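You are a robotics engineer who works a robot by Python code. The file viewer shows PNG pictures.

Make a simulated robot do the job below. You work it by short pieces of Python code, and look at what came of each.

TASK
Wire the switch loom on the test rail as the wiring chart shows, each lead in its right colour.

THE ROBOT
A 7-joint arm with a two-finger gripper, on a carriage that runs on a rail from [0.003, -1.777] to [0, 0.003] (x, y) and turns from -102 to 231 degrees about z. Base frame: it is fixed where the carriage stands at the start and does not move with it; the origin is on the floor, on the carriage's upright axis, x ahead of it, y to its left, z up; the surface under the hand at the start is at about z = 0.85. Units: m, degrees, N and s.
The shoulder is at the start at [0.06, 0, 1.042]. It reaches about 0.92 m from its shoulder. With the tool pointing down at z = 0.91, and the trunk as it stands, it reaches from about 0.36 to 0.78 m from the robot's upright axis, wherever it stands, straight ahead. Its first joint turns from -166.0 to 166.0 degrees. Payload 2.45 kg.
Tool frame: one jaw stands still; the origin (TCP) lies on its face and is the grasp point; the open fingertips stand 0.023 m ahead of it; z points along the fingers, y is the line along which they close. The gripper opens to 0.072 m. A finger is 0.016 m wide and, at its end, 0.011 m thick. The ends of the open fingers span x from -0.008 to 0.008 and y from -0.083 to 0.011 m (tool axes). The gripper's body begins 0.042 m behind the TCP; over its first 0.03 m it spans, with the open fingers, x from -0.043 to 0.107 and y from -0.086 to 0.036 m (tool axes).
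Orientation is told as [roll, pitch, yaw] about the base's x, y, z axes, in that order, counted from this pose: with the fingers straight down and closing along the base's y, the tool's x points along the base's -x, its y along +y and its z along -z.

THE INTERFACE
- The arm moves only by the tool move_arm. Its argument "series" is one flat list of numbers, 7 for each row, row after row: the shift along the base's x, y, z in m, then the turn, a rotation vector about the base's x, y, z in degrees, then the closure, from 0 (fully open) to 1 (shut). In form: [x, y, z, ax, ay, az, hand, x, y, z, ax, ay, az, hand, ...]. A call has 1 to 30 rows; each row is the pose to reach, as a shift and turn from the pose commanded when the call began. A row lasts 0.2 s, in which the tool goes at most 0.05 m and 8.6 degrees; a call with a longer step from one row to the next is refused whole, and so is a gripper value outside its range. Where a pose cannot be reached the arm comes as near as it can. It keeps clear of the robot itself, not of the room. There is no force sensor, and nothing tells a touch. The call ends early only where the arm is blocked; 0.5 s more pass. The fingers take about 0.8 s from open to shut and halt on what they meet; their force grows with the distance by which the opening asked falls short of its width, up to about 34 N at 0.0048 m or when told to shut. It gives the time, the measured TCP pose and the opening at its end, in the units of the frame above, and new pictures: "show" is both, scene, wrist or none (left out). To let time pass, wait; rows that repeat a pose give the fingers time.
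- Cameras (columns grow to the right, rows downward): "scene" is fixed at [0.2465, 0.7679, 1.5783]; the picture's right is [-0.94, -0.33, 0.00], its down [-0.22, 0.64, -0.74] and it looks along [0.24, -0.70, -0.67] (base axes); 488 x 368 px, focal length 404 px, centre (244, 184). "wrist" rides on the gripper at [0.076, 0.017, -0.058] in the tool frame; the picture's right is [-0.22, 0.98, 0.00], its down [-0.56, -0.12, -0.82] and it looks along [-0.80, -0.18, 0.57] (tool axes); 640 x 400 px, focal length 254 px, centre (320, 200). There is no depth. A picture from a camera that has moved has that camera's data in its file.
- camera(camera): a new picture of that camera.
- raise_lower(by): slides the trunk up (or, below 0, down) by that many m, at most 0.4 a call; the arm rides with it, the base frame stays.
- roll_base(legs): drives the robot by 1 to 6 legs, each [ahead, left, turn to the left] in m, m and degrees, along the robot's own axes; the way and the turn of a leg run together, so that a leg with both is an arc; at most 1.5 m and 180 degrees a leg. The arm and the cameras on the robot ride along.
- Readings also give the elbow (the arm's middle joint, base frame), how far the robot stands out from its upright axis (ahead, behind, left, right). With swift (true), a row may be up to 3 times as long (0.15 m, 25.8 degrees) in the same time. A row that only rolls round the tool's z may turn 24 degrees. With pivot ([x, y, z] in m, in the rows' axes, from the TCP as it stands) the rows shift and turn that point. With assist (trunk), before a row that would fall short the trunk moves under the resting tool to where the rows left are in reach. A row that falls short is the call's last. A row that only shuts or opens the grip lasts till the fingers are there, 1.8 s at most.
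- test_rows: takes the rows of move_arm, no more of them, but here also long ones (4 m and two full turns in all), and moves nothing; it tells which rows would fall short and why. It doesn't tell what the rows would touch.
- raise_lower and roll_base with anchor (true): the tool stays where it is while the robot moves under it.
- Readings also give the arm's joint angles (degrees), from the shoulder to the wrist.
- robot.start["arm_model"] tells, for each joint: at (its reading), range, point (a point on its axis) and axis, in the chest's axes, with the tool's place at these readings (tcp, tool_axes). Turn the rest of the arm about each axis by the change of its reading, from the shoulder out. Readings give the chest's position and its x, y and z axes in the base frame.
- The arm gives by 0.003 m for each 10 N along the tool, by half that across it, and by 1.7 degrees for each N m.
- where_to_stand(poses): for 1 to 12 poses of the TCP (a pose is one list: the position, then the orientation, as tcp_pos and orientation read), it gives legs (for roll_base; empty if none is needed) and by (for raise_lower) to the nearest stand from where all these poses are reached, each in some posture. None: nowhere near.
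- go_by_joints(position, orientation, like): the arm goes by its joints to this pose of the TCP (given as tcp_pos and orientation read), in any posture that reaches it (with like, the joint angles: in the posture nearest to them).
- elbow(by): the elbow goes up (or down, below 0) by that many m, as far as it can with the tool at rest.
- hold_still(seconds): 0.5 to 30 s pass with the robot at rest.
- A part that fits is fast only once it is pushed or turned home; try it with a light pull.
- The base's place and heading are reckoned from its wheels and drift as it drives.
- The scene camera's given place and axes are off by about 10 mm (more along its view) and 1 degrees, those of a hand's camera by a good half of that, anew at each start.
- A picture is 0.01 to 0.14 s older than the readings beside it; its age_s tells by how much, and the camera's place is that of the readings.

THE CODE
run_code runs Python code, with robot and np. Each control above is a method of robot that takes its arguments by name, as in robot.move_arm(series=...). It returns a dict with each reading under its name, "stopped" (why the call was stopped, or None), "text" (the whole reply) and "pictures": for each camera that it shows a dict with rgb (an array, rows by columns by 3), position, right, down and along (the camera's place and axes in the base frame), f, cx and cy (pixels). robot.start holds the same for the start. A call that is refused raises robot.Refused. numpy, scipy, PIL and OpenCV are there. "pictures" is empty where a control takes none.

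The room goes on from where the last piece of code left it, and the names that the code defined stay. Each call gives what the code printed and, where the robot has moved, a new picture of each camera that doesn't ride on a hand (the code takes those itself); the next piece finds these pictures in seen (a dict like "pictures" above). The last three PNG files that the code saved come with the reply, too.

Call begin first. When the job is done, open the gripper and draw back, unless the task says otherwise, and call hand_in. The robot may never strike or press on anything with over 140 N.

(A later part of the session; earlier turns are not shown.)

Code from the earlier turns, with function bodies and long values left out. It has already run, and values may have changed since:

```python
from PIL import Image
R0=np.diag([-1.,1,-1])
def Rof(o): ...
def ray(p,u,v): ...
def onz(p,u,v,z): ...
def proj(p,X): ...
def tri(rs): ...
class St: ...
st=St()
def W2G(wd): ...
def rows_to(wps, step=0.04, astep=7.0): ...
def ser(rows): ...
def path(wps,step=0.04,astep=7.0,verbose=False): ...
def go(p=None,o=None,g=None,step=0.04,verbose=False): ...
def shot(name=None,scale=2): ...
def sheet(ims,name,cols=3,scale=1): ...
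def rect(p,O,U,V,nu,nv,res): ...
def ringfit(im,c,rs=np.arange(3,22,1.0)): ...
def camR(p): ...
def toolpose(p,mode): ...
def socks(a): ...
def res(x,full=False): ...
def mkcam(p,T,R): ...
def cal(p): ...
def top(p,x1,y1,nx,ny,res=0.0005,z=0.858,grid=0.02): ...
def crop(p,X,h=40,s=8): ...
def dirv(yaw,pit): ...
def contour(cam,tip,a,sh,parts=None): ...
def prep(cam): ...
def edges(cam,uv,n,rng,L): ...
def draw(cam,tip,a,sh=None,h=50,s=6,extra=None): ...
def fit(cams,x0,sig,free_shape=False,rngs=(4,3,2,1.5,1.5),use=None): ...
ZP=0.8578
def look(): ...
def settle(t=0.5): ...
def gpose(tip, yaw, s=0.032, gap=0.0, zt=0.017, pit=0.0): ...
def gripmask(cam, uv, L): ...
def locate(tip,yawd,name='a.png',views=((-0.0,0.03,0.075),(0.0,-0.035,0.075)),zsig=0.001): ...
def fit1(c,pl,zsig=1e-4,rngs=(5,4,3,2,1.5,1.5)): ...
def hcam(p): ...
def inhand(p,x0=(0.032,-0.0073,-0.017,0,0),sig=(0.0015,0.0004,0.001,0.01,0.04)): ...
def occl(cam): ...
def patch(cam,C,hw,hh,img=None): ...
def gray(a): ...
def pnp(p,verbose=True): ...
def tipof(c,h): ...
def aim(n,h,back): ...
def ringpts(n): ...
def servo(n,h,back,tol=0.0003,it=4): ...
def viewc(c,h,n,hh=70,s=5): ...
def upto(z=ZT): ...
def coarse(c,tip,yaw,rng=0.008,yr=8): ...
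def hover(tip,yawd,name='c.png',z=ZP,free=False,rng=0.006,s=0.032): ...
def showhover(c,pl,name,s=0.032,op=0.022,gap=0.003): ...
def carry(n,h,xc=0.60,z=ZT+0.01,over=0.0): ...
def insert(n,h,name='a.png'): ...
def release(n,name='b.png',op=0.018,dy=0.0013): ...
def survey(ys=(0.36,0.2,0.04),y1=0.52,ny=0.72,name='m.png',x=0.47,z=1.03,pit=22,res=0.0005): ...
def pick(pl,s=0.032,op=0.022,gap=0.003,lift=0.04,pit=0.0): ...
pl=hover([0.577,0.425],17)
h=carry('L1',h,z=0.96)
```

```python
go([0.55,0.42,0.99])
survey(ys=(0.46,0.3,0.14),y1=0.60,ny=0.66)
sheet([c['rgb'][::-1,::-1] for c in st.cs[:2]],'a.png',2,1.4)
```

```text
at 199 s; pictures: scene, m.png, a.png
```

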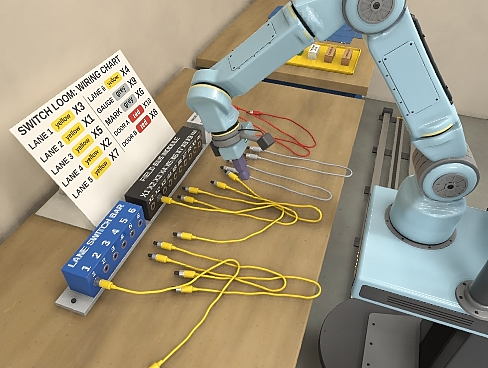

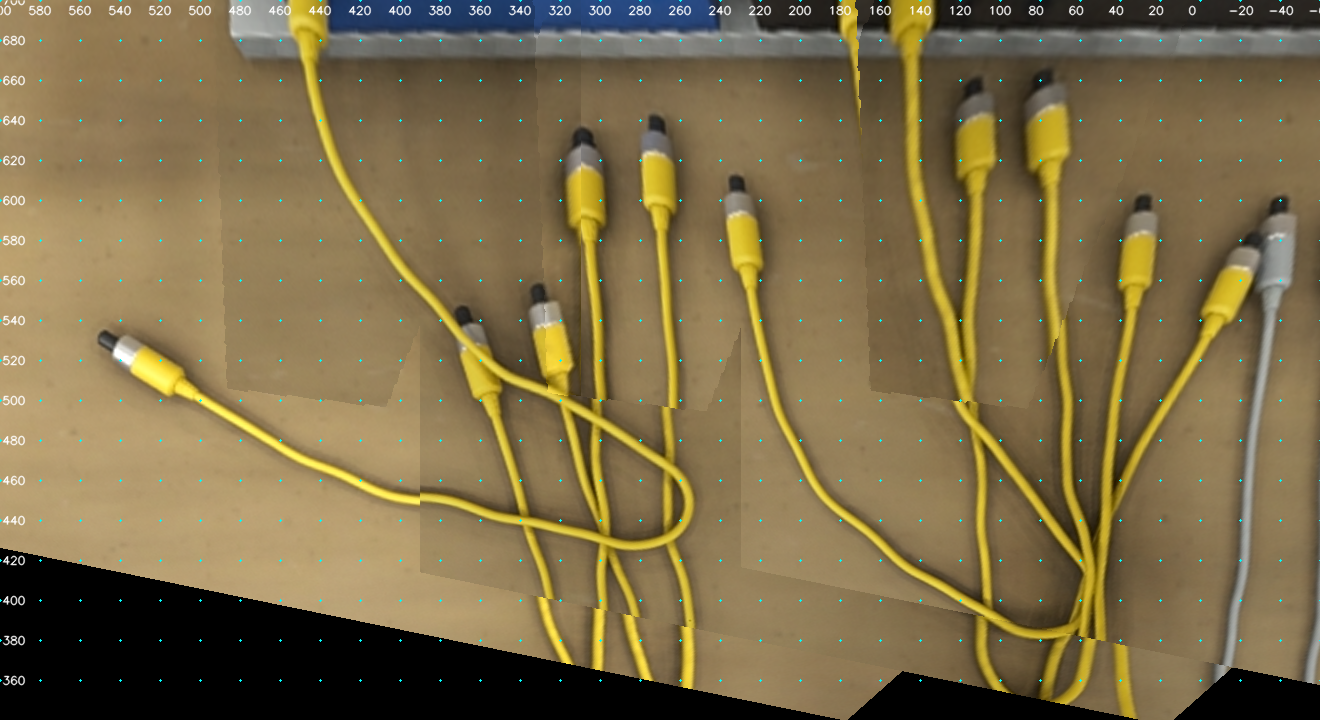

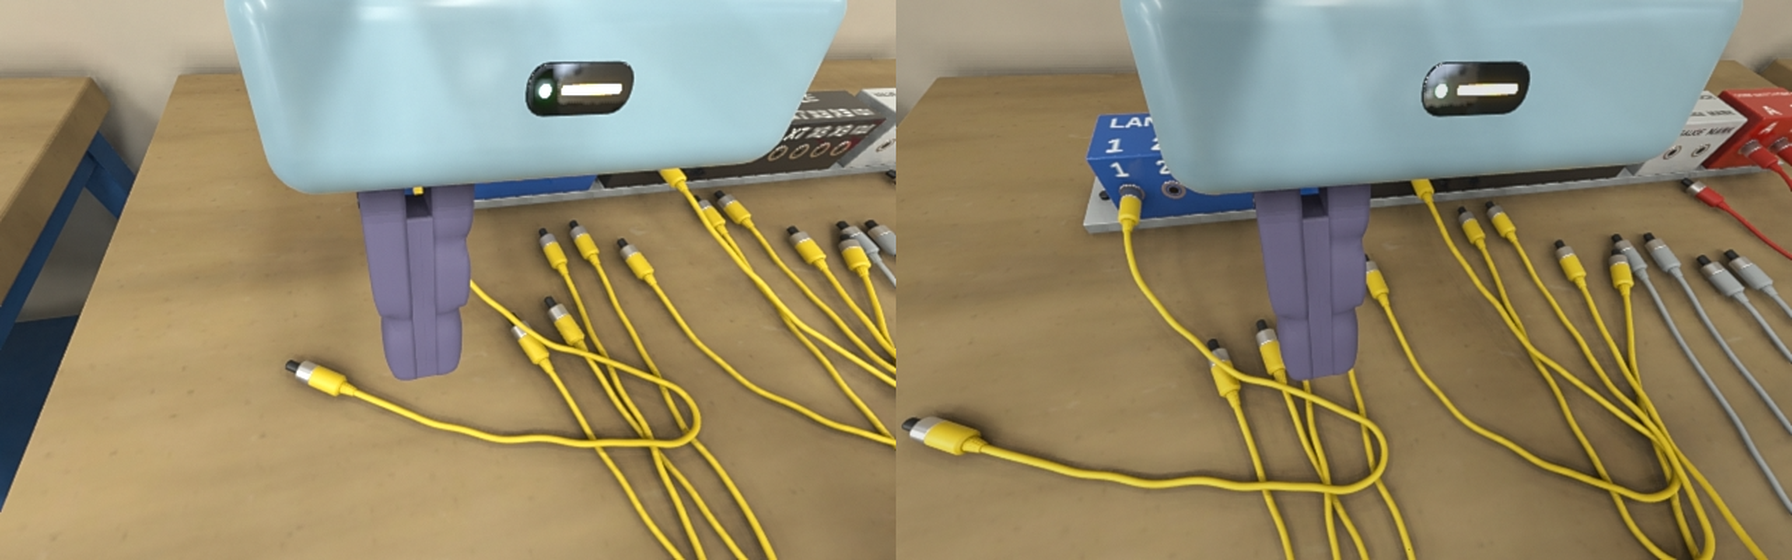

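```python
go([0.5,0.40,1.0],[0,0,30])
pl=hover([0.531,0.549],60)
```

```text
no features
plug [525.8007 556.1661 857.801 ] [50.9533  0.0093] err 0.37
at 204 s; pictures: scene, c.png
```

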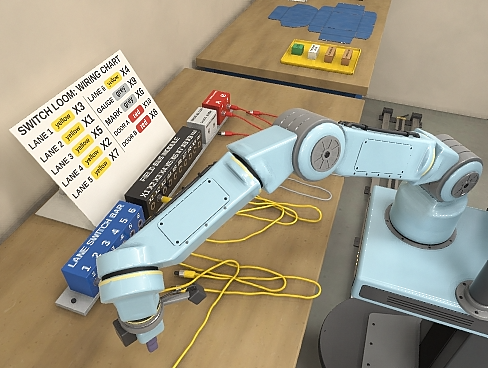

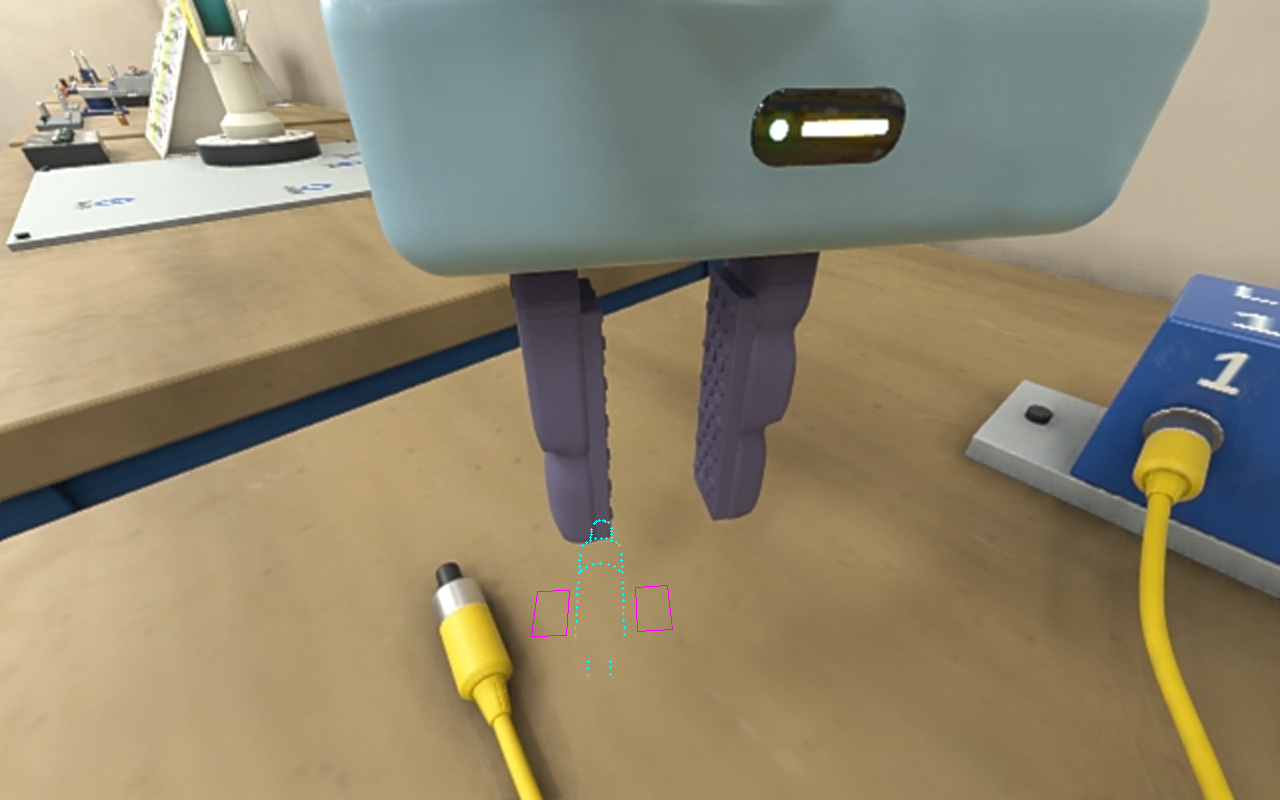

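```python
def click(c,a,b,z=ZP,k=2):
    A=onz(c,640-a[0]/k,400-a[1]/k,z);B=onz(c,640-b[0]/k,400-b[1]/k,z); d=A-B
    return np.r_[A,np.arctan2(d[1],d[0]),0]
pl=click(st.hc,(447,570),(500,720)); pl,e=fit1(st.hc,pl); print(pl,e)
for i in range(3):
    settle(2.0); c=look(); pl=coarse(c,pl[:3],pl[3],0.012); pl,e=fit1(c,pl); print(pl,e)
showhover(c,pl,'c.png')
```

```text
[ 0.4746  0.5766  0.8578  1.3896 -0.0002] 0.6833046905468383
[ 0.4663  0.5781  0.8578  1.4266 -0.0004] 0.6637863972513126
[ 0.4595  0.5786  0.8578  1.4844 -0.0003] 0.6956853790374833
[ 0.4595  0.5786  0.8578  1.4842 -0.0003] 0.7070018325486119
at 210 s; pictures: scene, c.png
```

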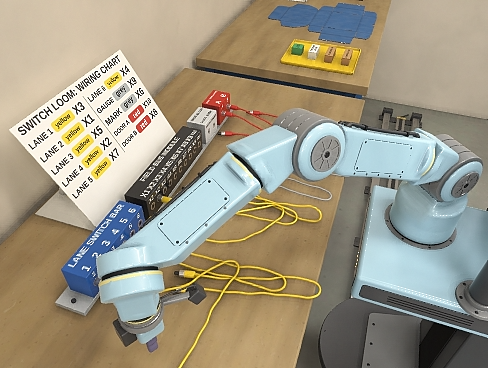

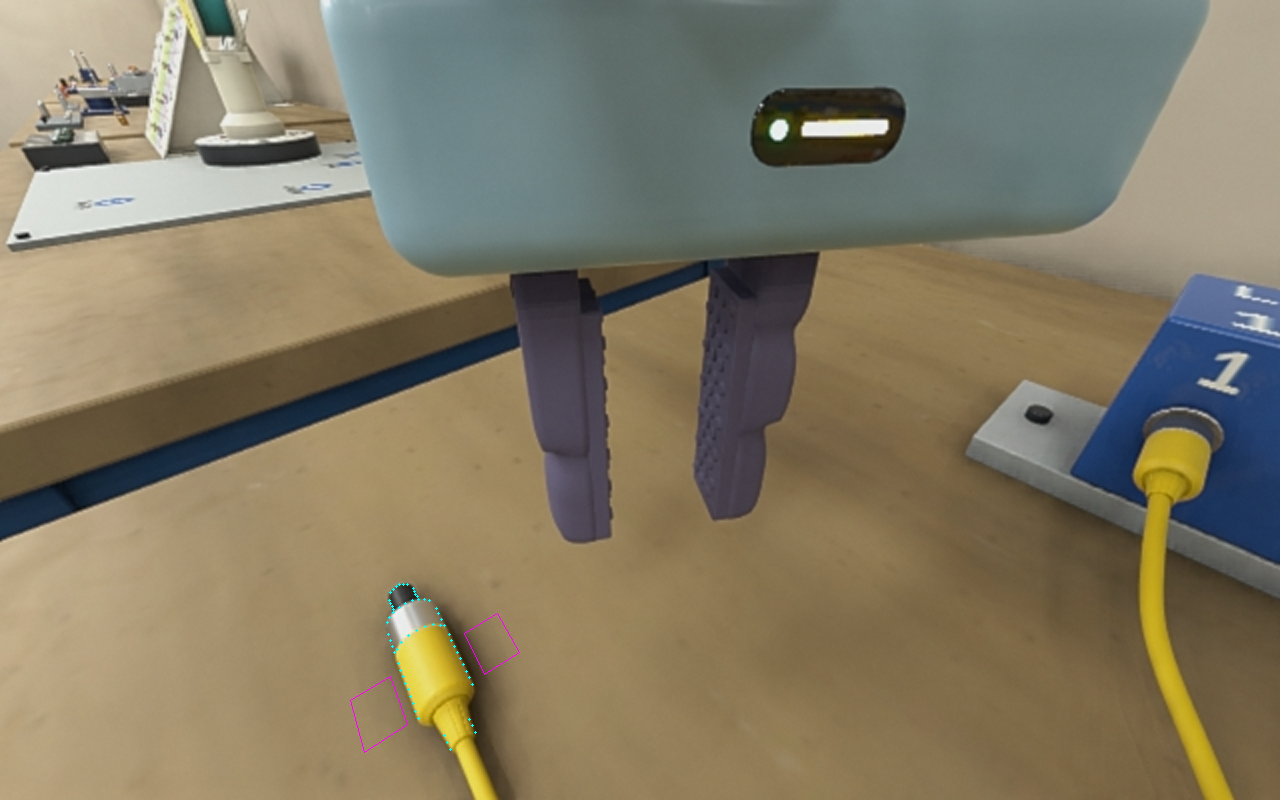

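```python
upto(); go([0.578,0.385,0.965],[0,0,0],1.0); go([0.578,0.385,0.93]); settle(); shot('a.png')
go([0.578,0.385,0.877],step=0.012)
path([([0.565,0.44,0.877],None,None),([0.52,0.49,0.877],None,None),([0.49,0.51,0.877],None,None)],step=0.012)
settle(1.0); shot('b.png')
```

```text
at 221 s; pictures: scene, a.png, b.png
```

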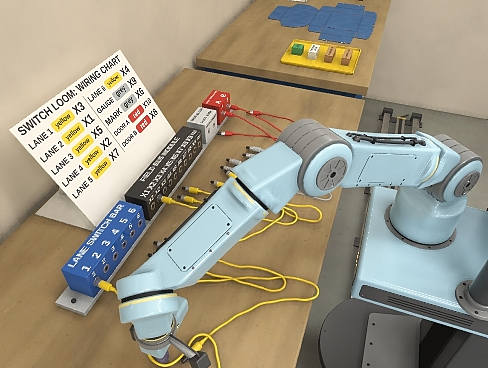

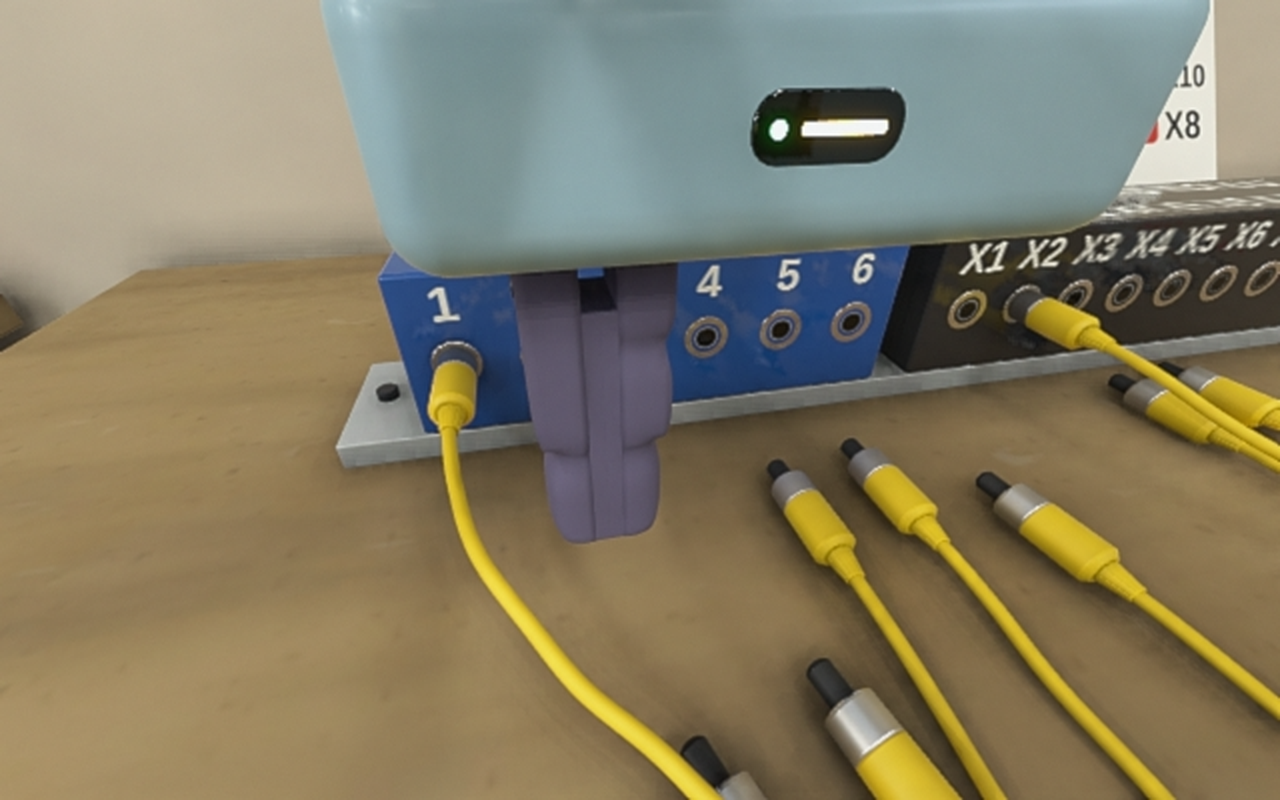

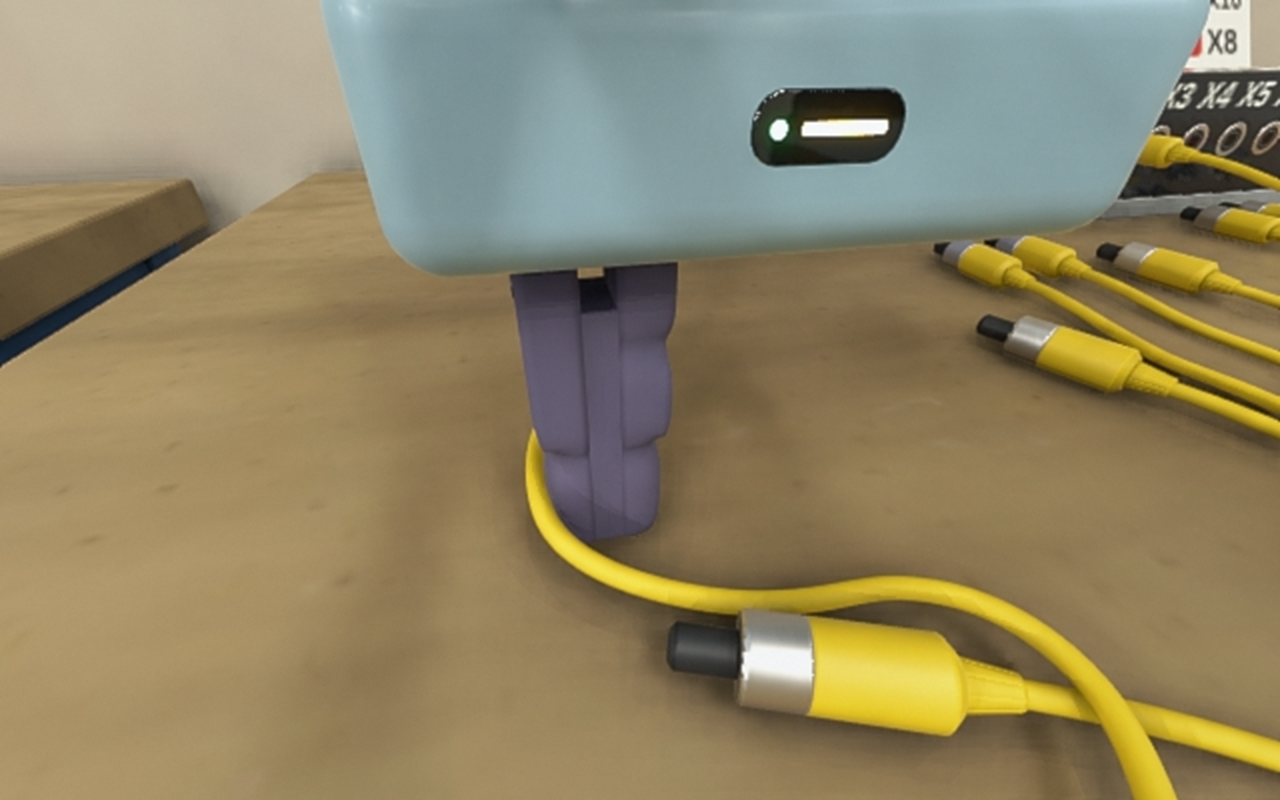

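```python
go([0.497,0.503,0.877]); upto(0.99); go([0.42,0.45,1.02]); settle(3)
def survey2(x,ys,**k): survey(ys=ys,x=x,**k)
survey(ys=(0.52,0.36,0.2),y1=0.66,ny=0.66,x=0.42)
sheet([c['rgb'][::-1,::-1] for c in st.cs[:2]],'a.png',2,1.4)
```

```text
at 233 s; pictures: scene, m.png, a.png
```

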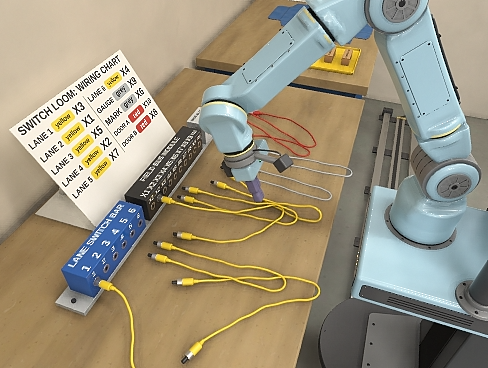

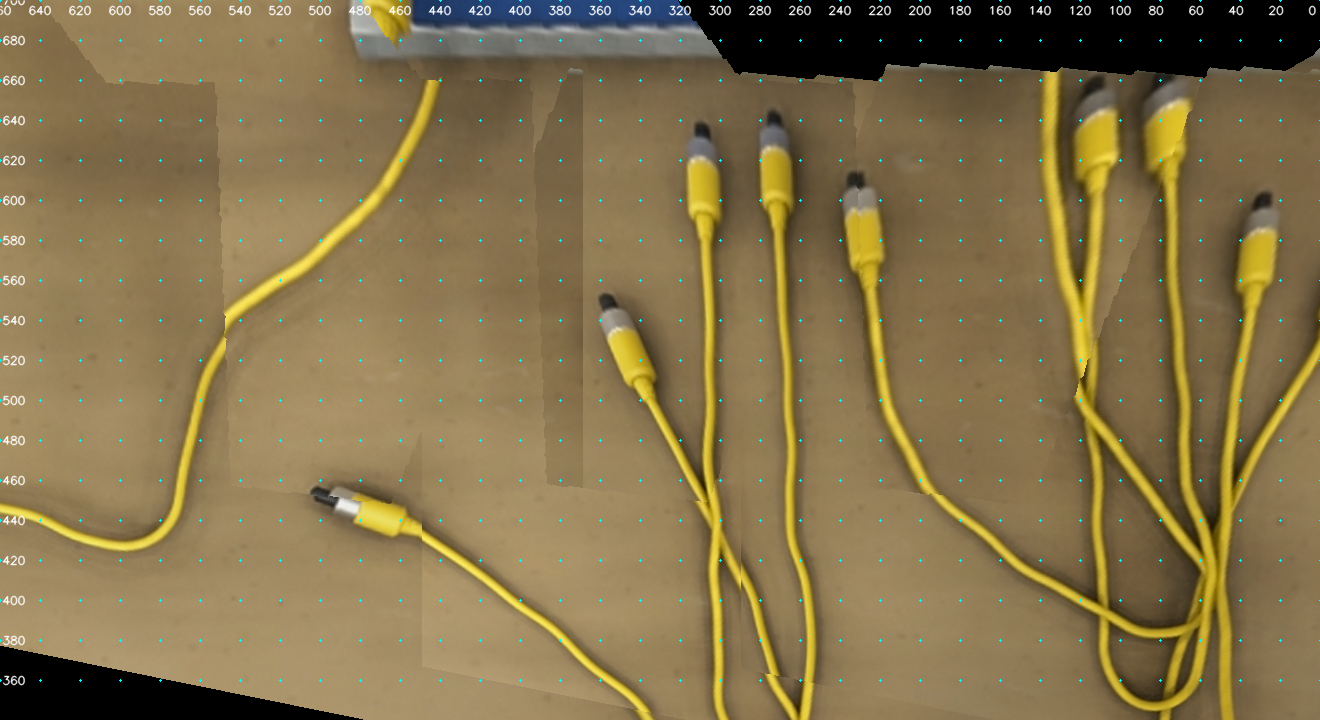

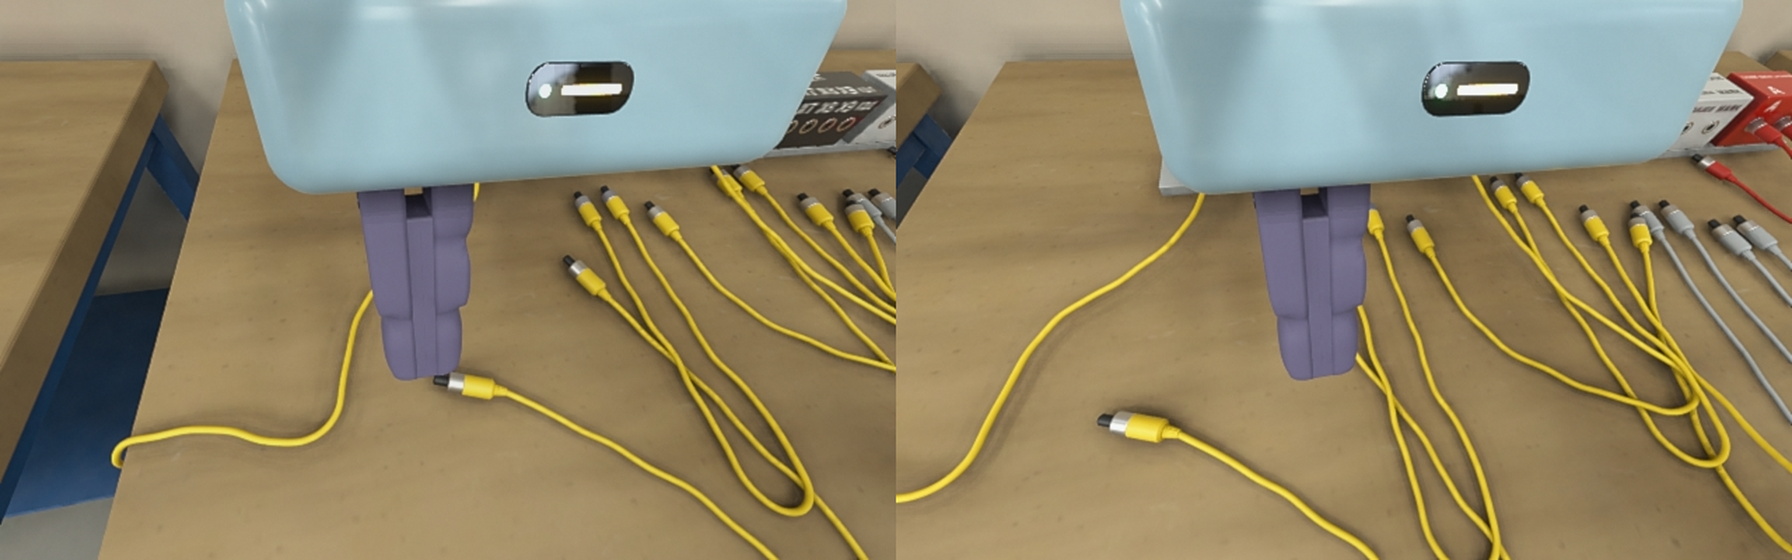

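```python
def carry(n,h,xc=0.60,z=0.95,via=None):
    T,R=aim(n,h,0.008); upto(z)
    if via is not None: path([(np.r_[v[:2],z if len(v)<4 else v[3]],Rof([0,0,v[2]])@R0@R,None) for v in via],step=0.02,astep=5)
    elif abs(T[1]-st.p[1])>0.07:
        x=min(xc,max(st.p[0],0.55))
        path([([min(st.p[0],x),st.p[1],z],None,None),([x,T[1],z],R,None)],step=0.02,astep=5)
    go([T[0],T[1],z],R,step=0.015); go([T[0],T[1],min(z,T[2]+0.035)],step=0.015); settle()
    h2,im=inhand(shot(),x0=(h[0],-0.0073,h[2],0,h[4]),sig=(0.0007,0.0002,0.0007,0.005,0.04)); st.him=im
    return h2
go([0.5,0.33,1.0],[0,0,15])
pl=hover([0.552,0.358],27)
```

```text
plug [550.4894 356.5295 857.8179] [23.4202 -0.0094] err 0.43
at 237 s; pictures: scene, c.png
```

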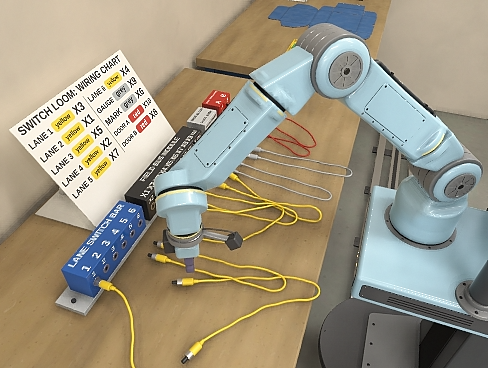

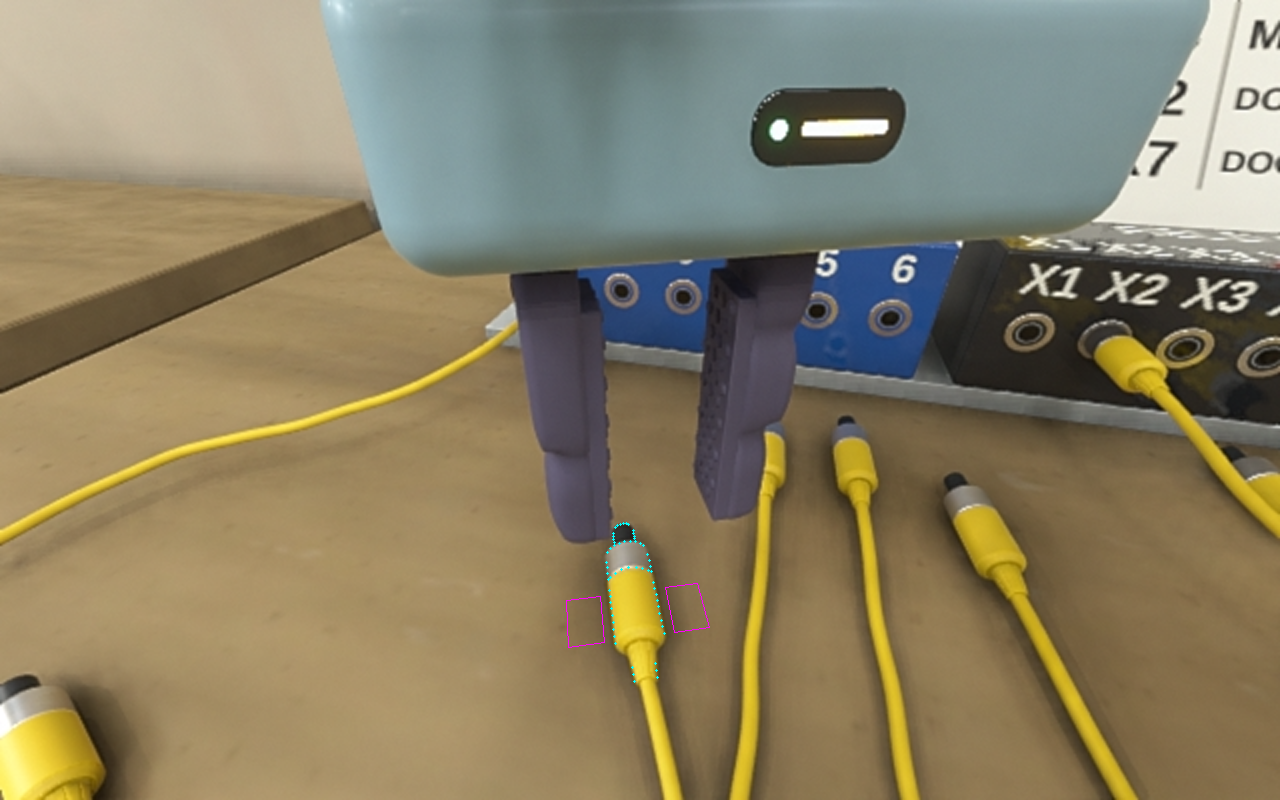

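```python
h=pick(pl,pit=-7,lift=0.025); h=carry('L2',h,z=0.925); insert('L2',h); release('L2')
go([0.5,0.36,1.0]); survey(ys=(0.48,0.3),y1=0.66,ny=0.6,x=0.44)
```

```text
down err [-0.4606  0.634   0.1785]
grip 0.0139
in hand [ 31.9649  -7.8165 -21.22  ] [-0.3533 -5.4869] err 0.99
in hand [ 31.9665  -7.4788 -21.1159] [-0.0817 -6.175 ] err 0.73
pnp n=8 rms 0.22 shift [-0.1  -0.19  0.75] | err [-0.99  0.54  0.13]
 d -1.5 tip [-1.58  0.15 -0.12] lag [-0.45  0.18  0.19] [0.2, -6.1, -0.2] 0.0139
 d 4.0 tip [ 3.14 -0.17  0.37] lag [ 0.33  0.43 -0.23] [-0.1, -6.1, 0.1] 0.0139
 d 16.2 tip [11.72 -0.07  0.42] lag [ 3.82  0.02 -0.42] [-0.1, -5.6, -0.1] 0.0139
 d 17.2 tip [11.7  -0.03  0.43] lag [ 4.81 -0.02 -0.5 ] [-0.1, -5.5, -0.1] 0.0139
 d 11.2 tip [11.78 -0.14  0.38] lag [-1.07  0.23 -0.11] [-0.1, -6.1, 0.2] 0.0139
seated L2 [11.95 -0.    0.3 ] [-0.5359 -1.3399] 0.57
at 266 s; pictures: scene, a.png, b.png, m.png
```

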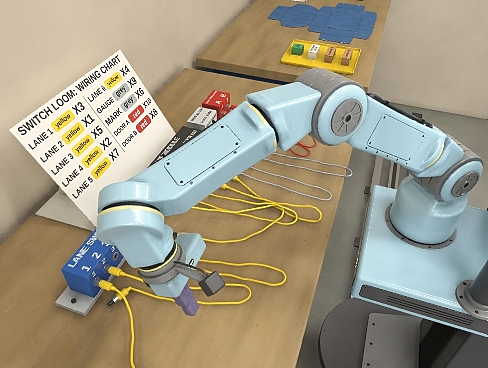

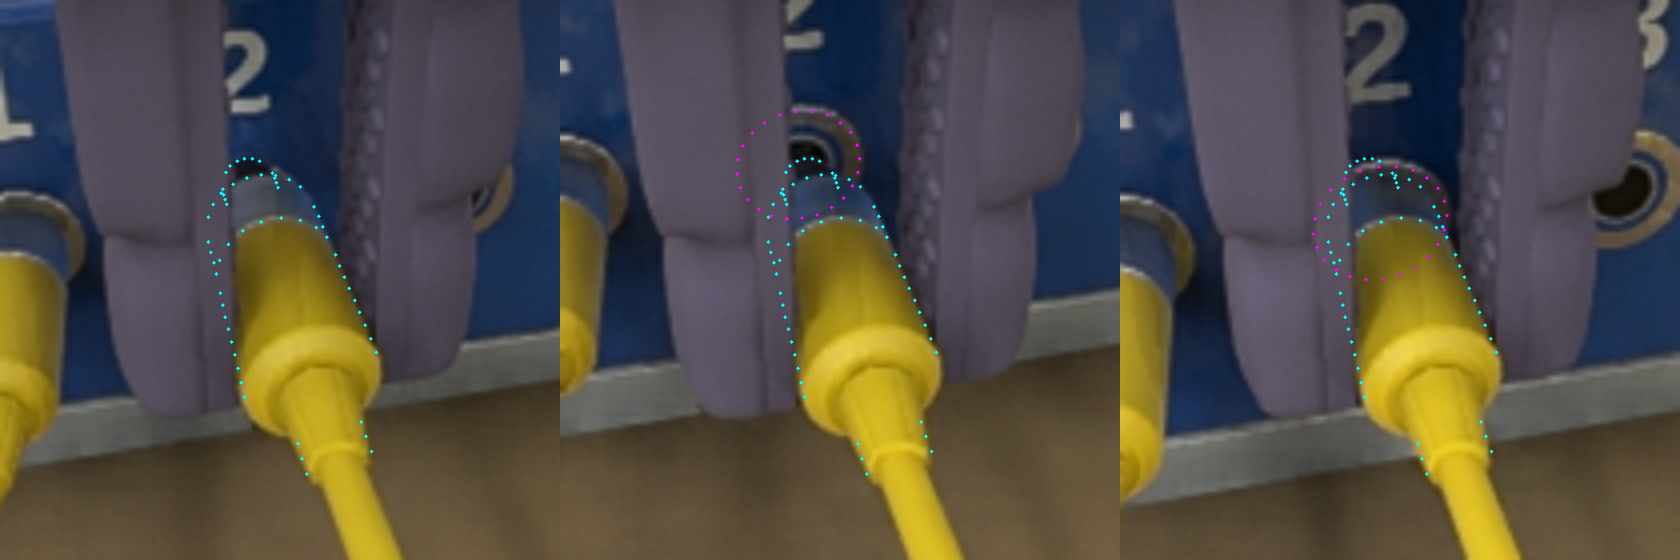

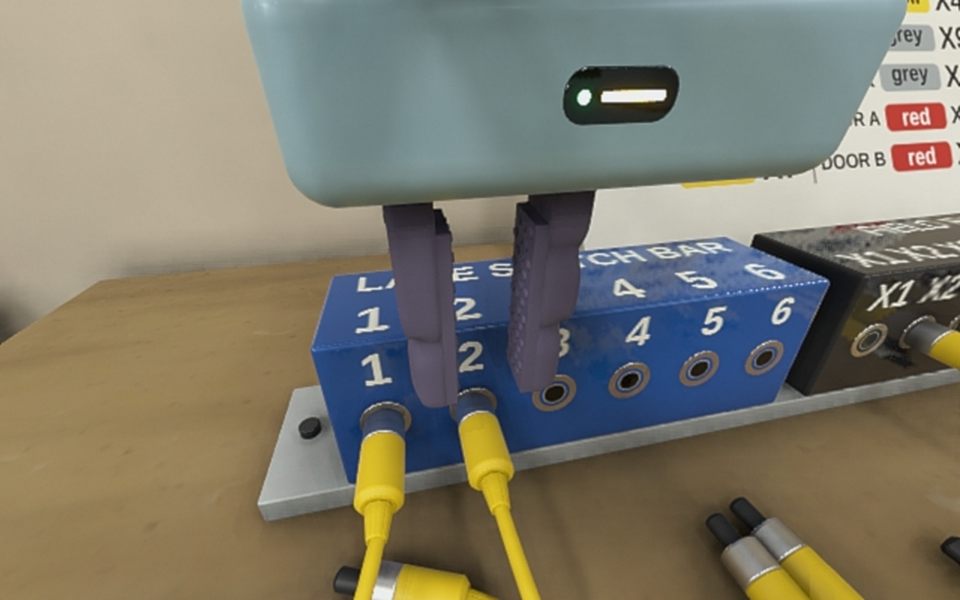

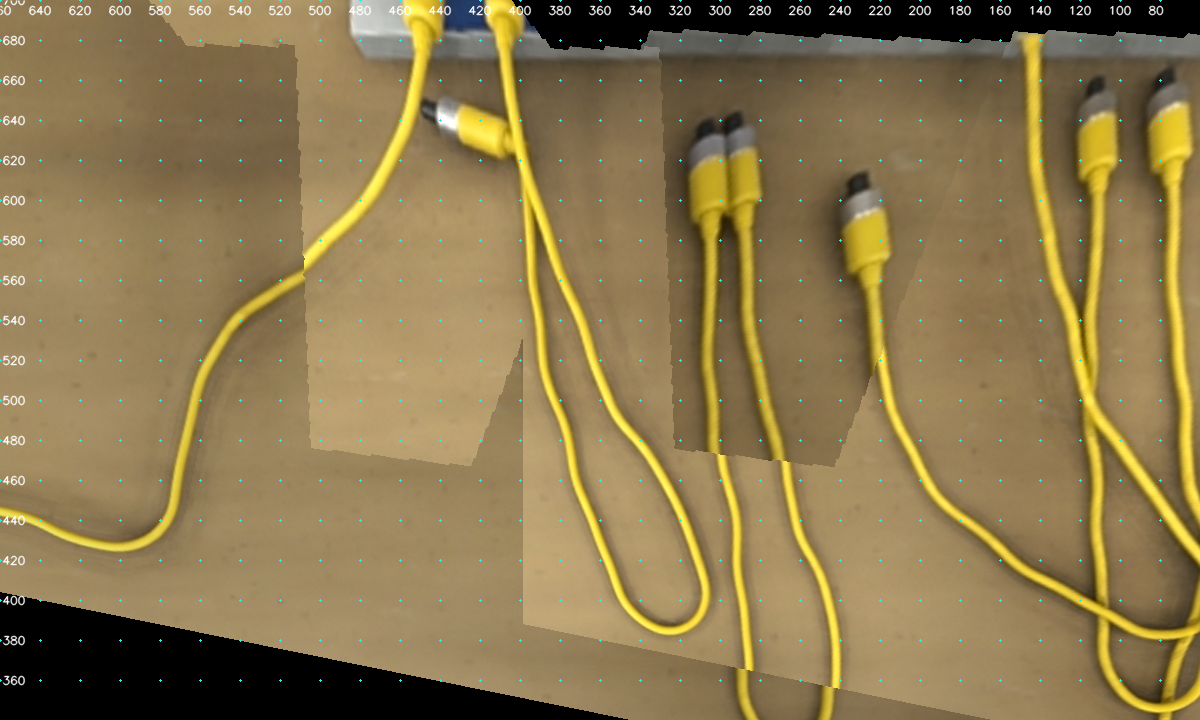

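```python
go([0.52,0.32,1.0],[0,0,0])
pl=hover([0.638,0.307],1,rng=0.003)
```

```text
plug [637.5942 308.3257 857.7957] [ 2.7404 -0.0487] err 0.58
at 271 s; pictures: scene, c.png
```

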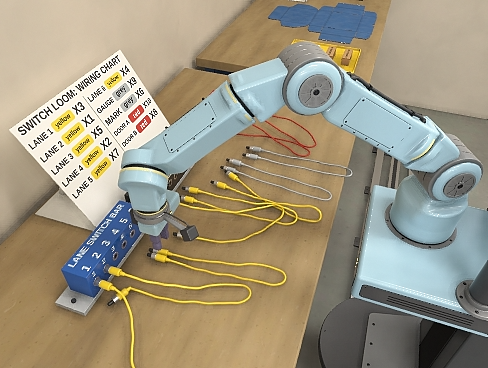

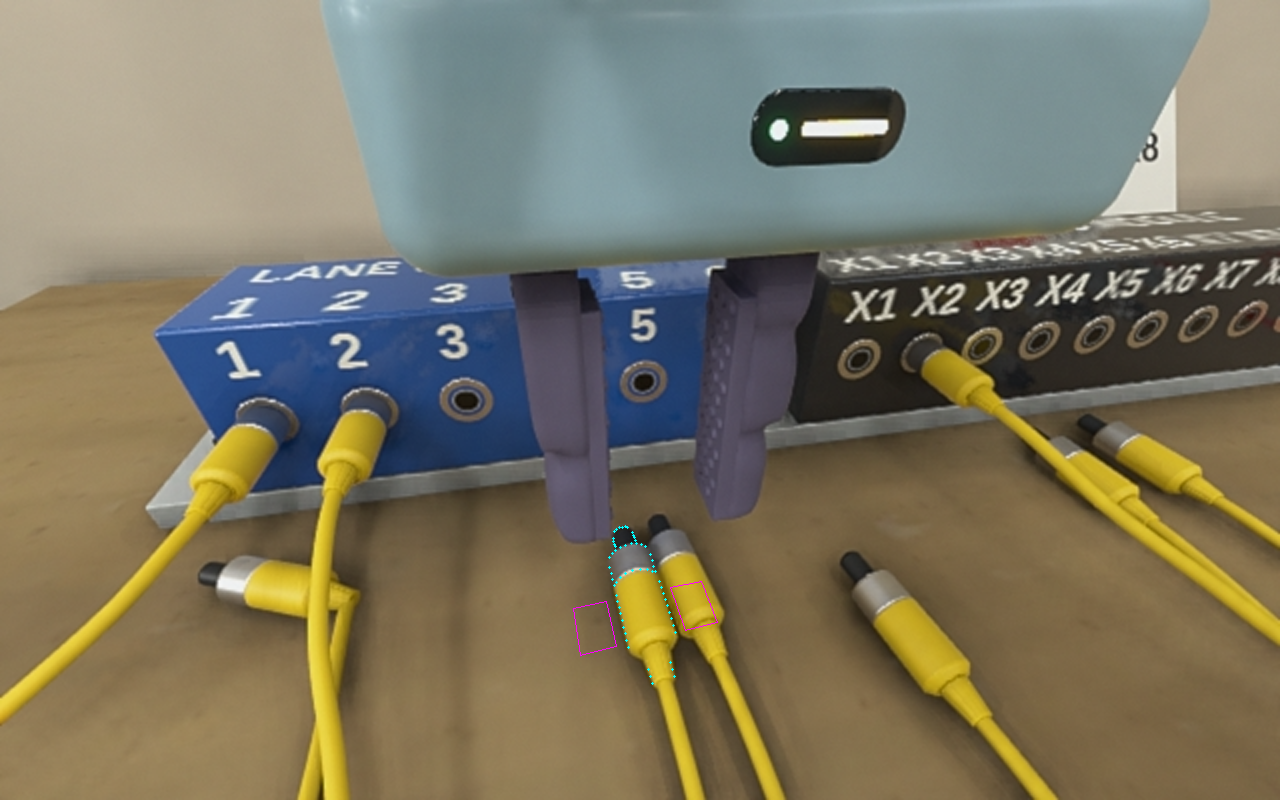

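```python
def px(c,u,v,z,k=2): return onz(c,640-u/k,400-v/k,z)
for q in [(664,690),(672,725),(683,770)]: print(px(st.hc,*q,0.857))
for q in [(720,665),(735,700),(755,745)]: print(px(st.hc,*q,0.857))
ya=px(st.hc,672,725,0.857)[1]; yb=px(st.hc,735,700,0.857)[1]; ym=(ya+yb)/2
op=0.016; T=np.array([0.571,ym+0.0055+op,0.8752]); print(T)
go(T+[0,0,0.05],[0,0,0],W2G(op)); go(T+[0,0,0.015],step=0.012); settle(); shot('a.png')
go(T,step=0.005); go(T+[0,0.032,0],step=0.004); settle(1.0); shot('b.png')
go(st.p+[0,-0.003,0]); go(st.p+[0,0,0.05],step=0.012); settle(2.0); st.hc=pnp(shot('c.png'))
```

```text
[0.5804 0.306  0.857 ]
[0.5713 0.306  0.857 ]
[0.5608 0.3058 0.857 ]
[0.5841 0.2884 0.857 ]
[0.5741 0.2875 0.857 ]
[0.5626 0.2862 0.857 ]
[0.571  0.3183 0.8752]
pnp n=2 rms 0.12 shift [0.87 0.17 0.29] |
at 281 s; pictures: scene, a.png, b.png, c.png
```

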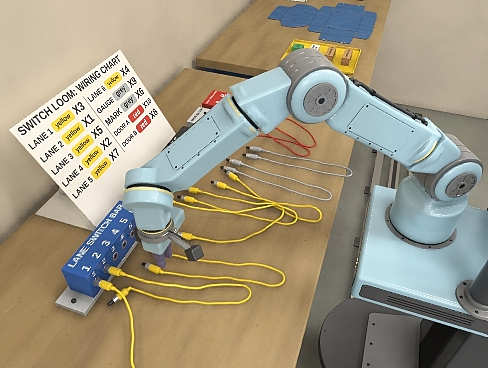

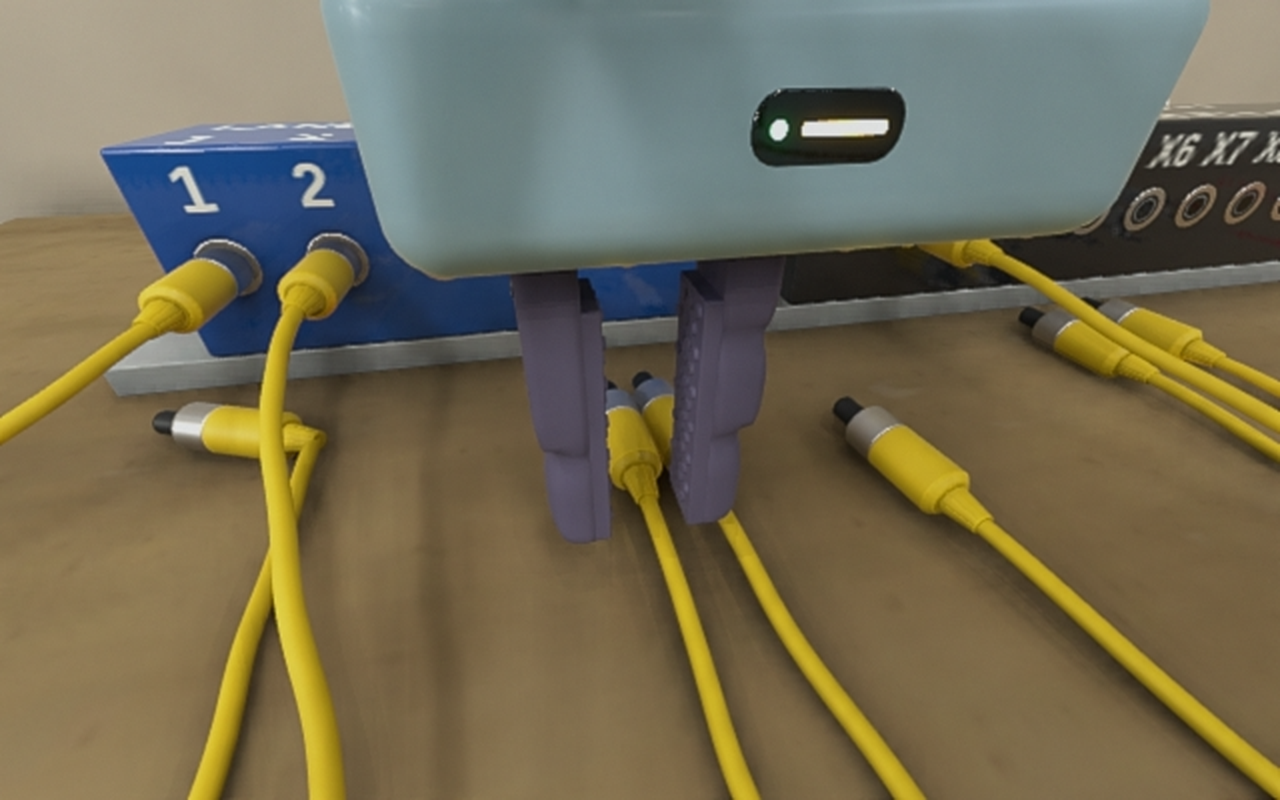

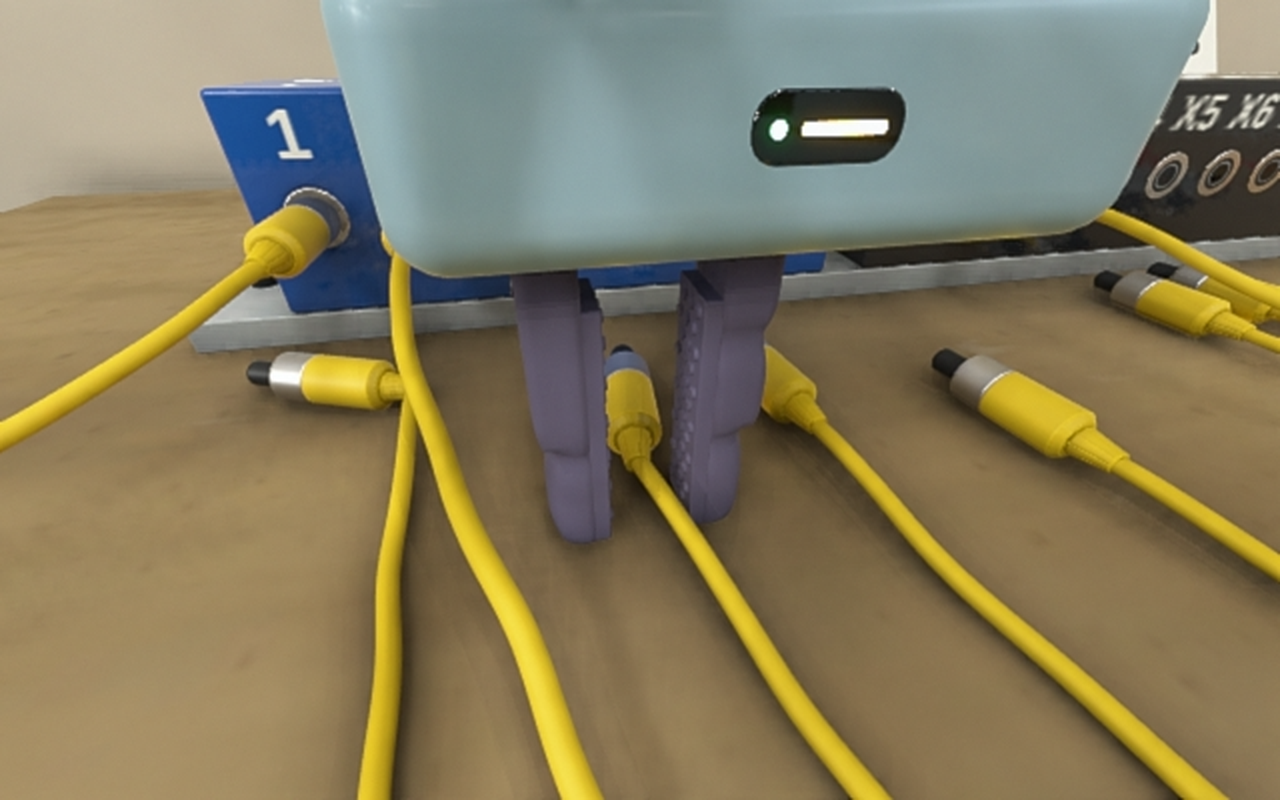

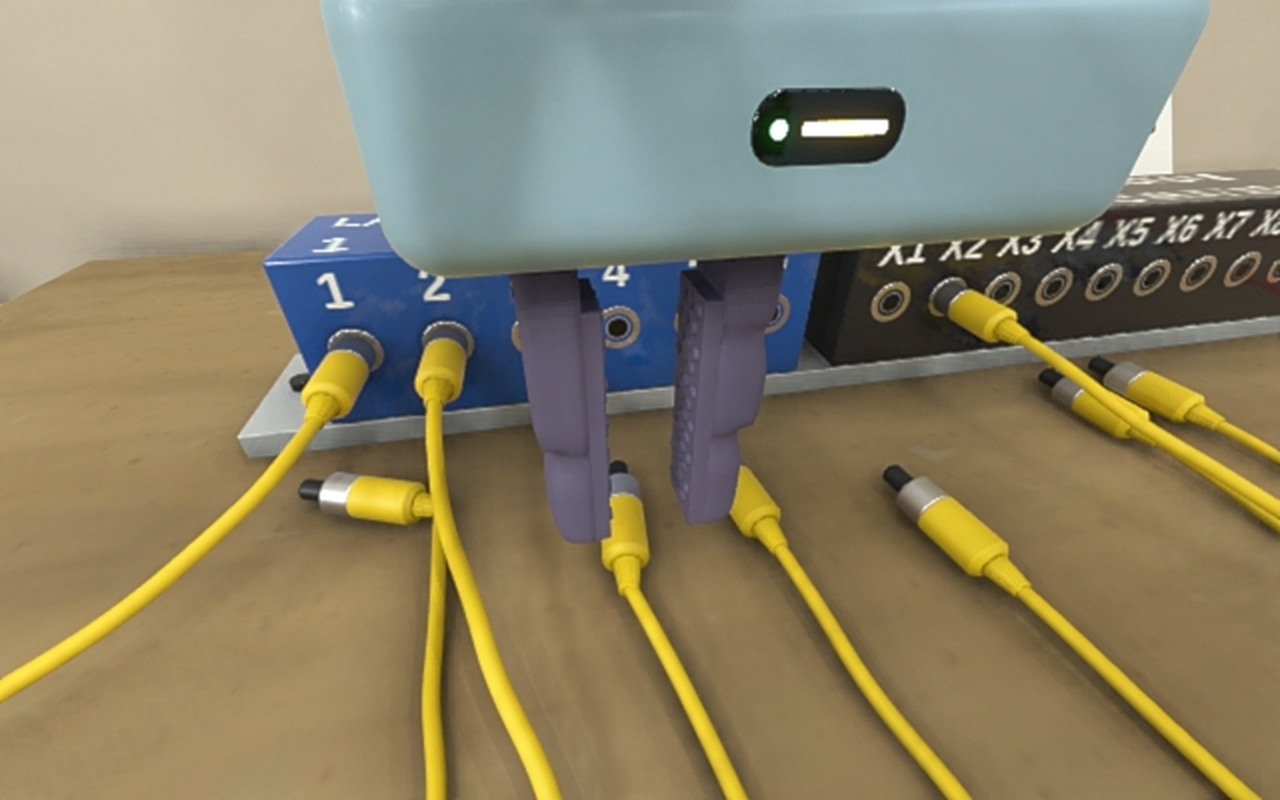

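```python
pl=click(st.hc,(618,468),(628,592)); print(pl)
pl=hover(pl[:2],np.degrees(pl[3]),rng=0.004)
```

```text
[ 0.6346  0.3344  0.8578 -0.1171  0.    ]
plug [635.6902 334.4364 857.8112] [-6.3819 -0.0816] err 0.53
at 284 s; pictures: scene, c.png
```

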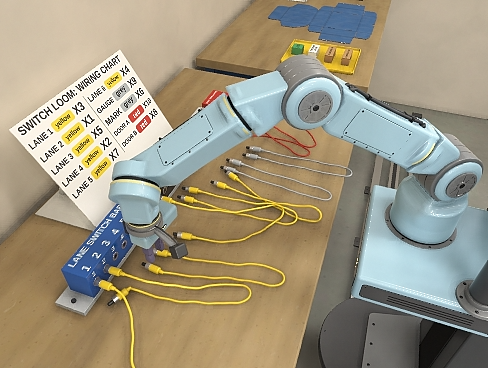

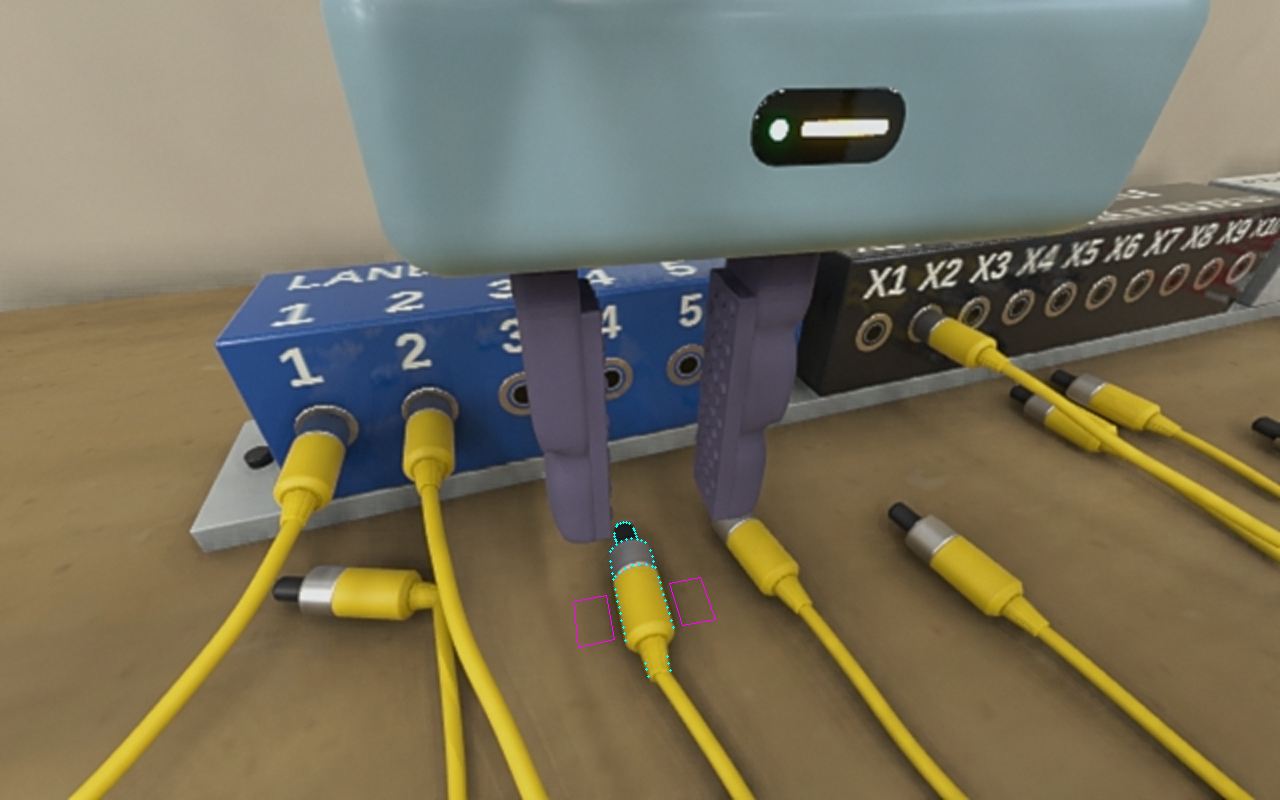

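```python
h=pick(pl,lift=0.025); h=carry('L3',h,z=0.92); insert('L3',h); release('L3')
pl=hover([0.61,0.232],8)
```

```text
down err [ 0.      0.0575 -0.1112]
grip 0.0136
in hand [ 31.0641  -7.2688 -15.7033] [-0.023   0.0146] err 0.48
in hand [ 31.0282  -7.2248 -15.5694] [0.     0.3659] err 0.47
pnp n=8 rms 0.20 shift [ 0.66  0.7  -0.2 ] | err [-0.7   1.    0.28]
 d -1.5 tip [-1.7   0.61 -0.34] lag [-0.15  0.14  0.58] [0.0, 0.4, 0.0] 0.0136
 d 4.0 tip [1.69 0.19 0.43] lag [ 1.9   0.08 -0.03] [0.0, 0.5, -0.1] 0.0136
Traceback (most recent call last):
  File "code36", line 2, in <module>
    h=pick(pl,lift=0.025); h=carry('L3',h,z=0.92); insert('L3',h); release('L3')
                                                   ~~~~~~^^^^^^^^
  File "code17", line 67, in insert
    vs.append(viewc(c,h,n)); go(p0-AX*0.004); sheet(vs,name,3,0.8); raise RuntimeError('did not enter')
                                                                    ^^^^^^^^^^^^^^^^^^^^^^^^^^^^^^^^^^^
RuntimeError: did not enter
at 298 s; pictures: scene, a.png
```

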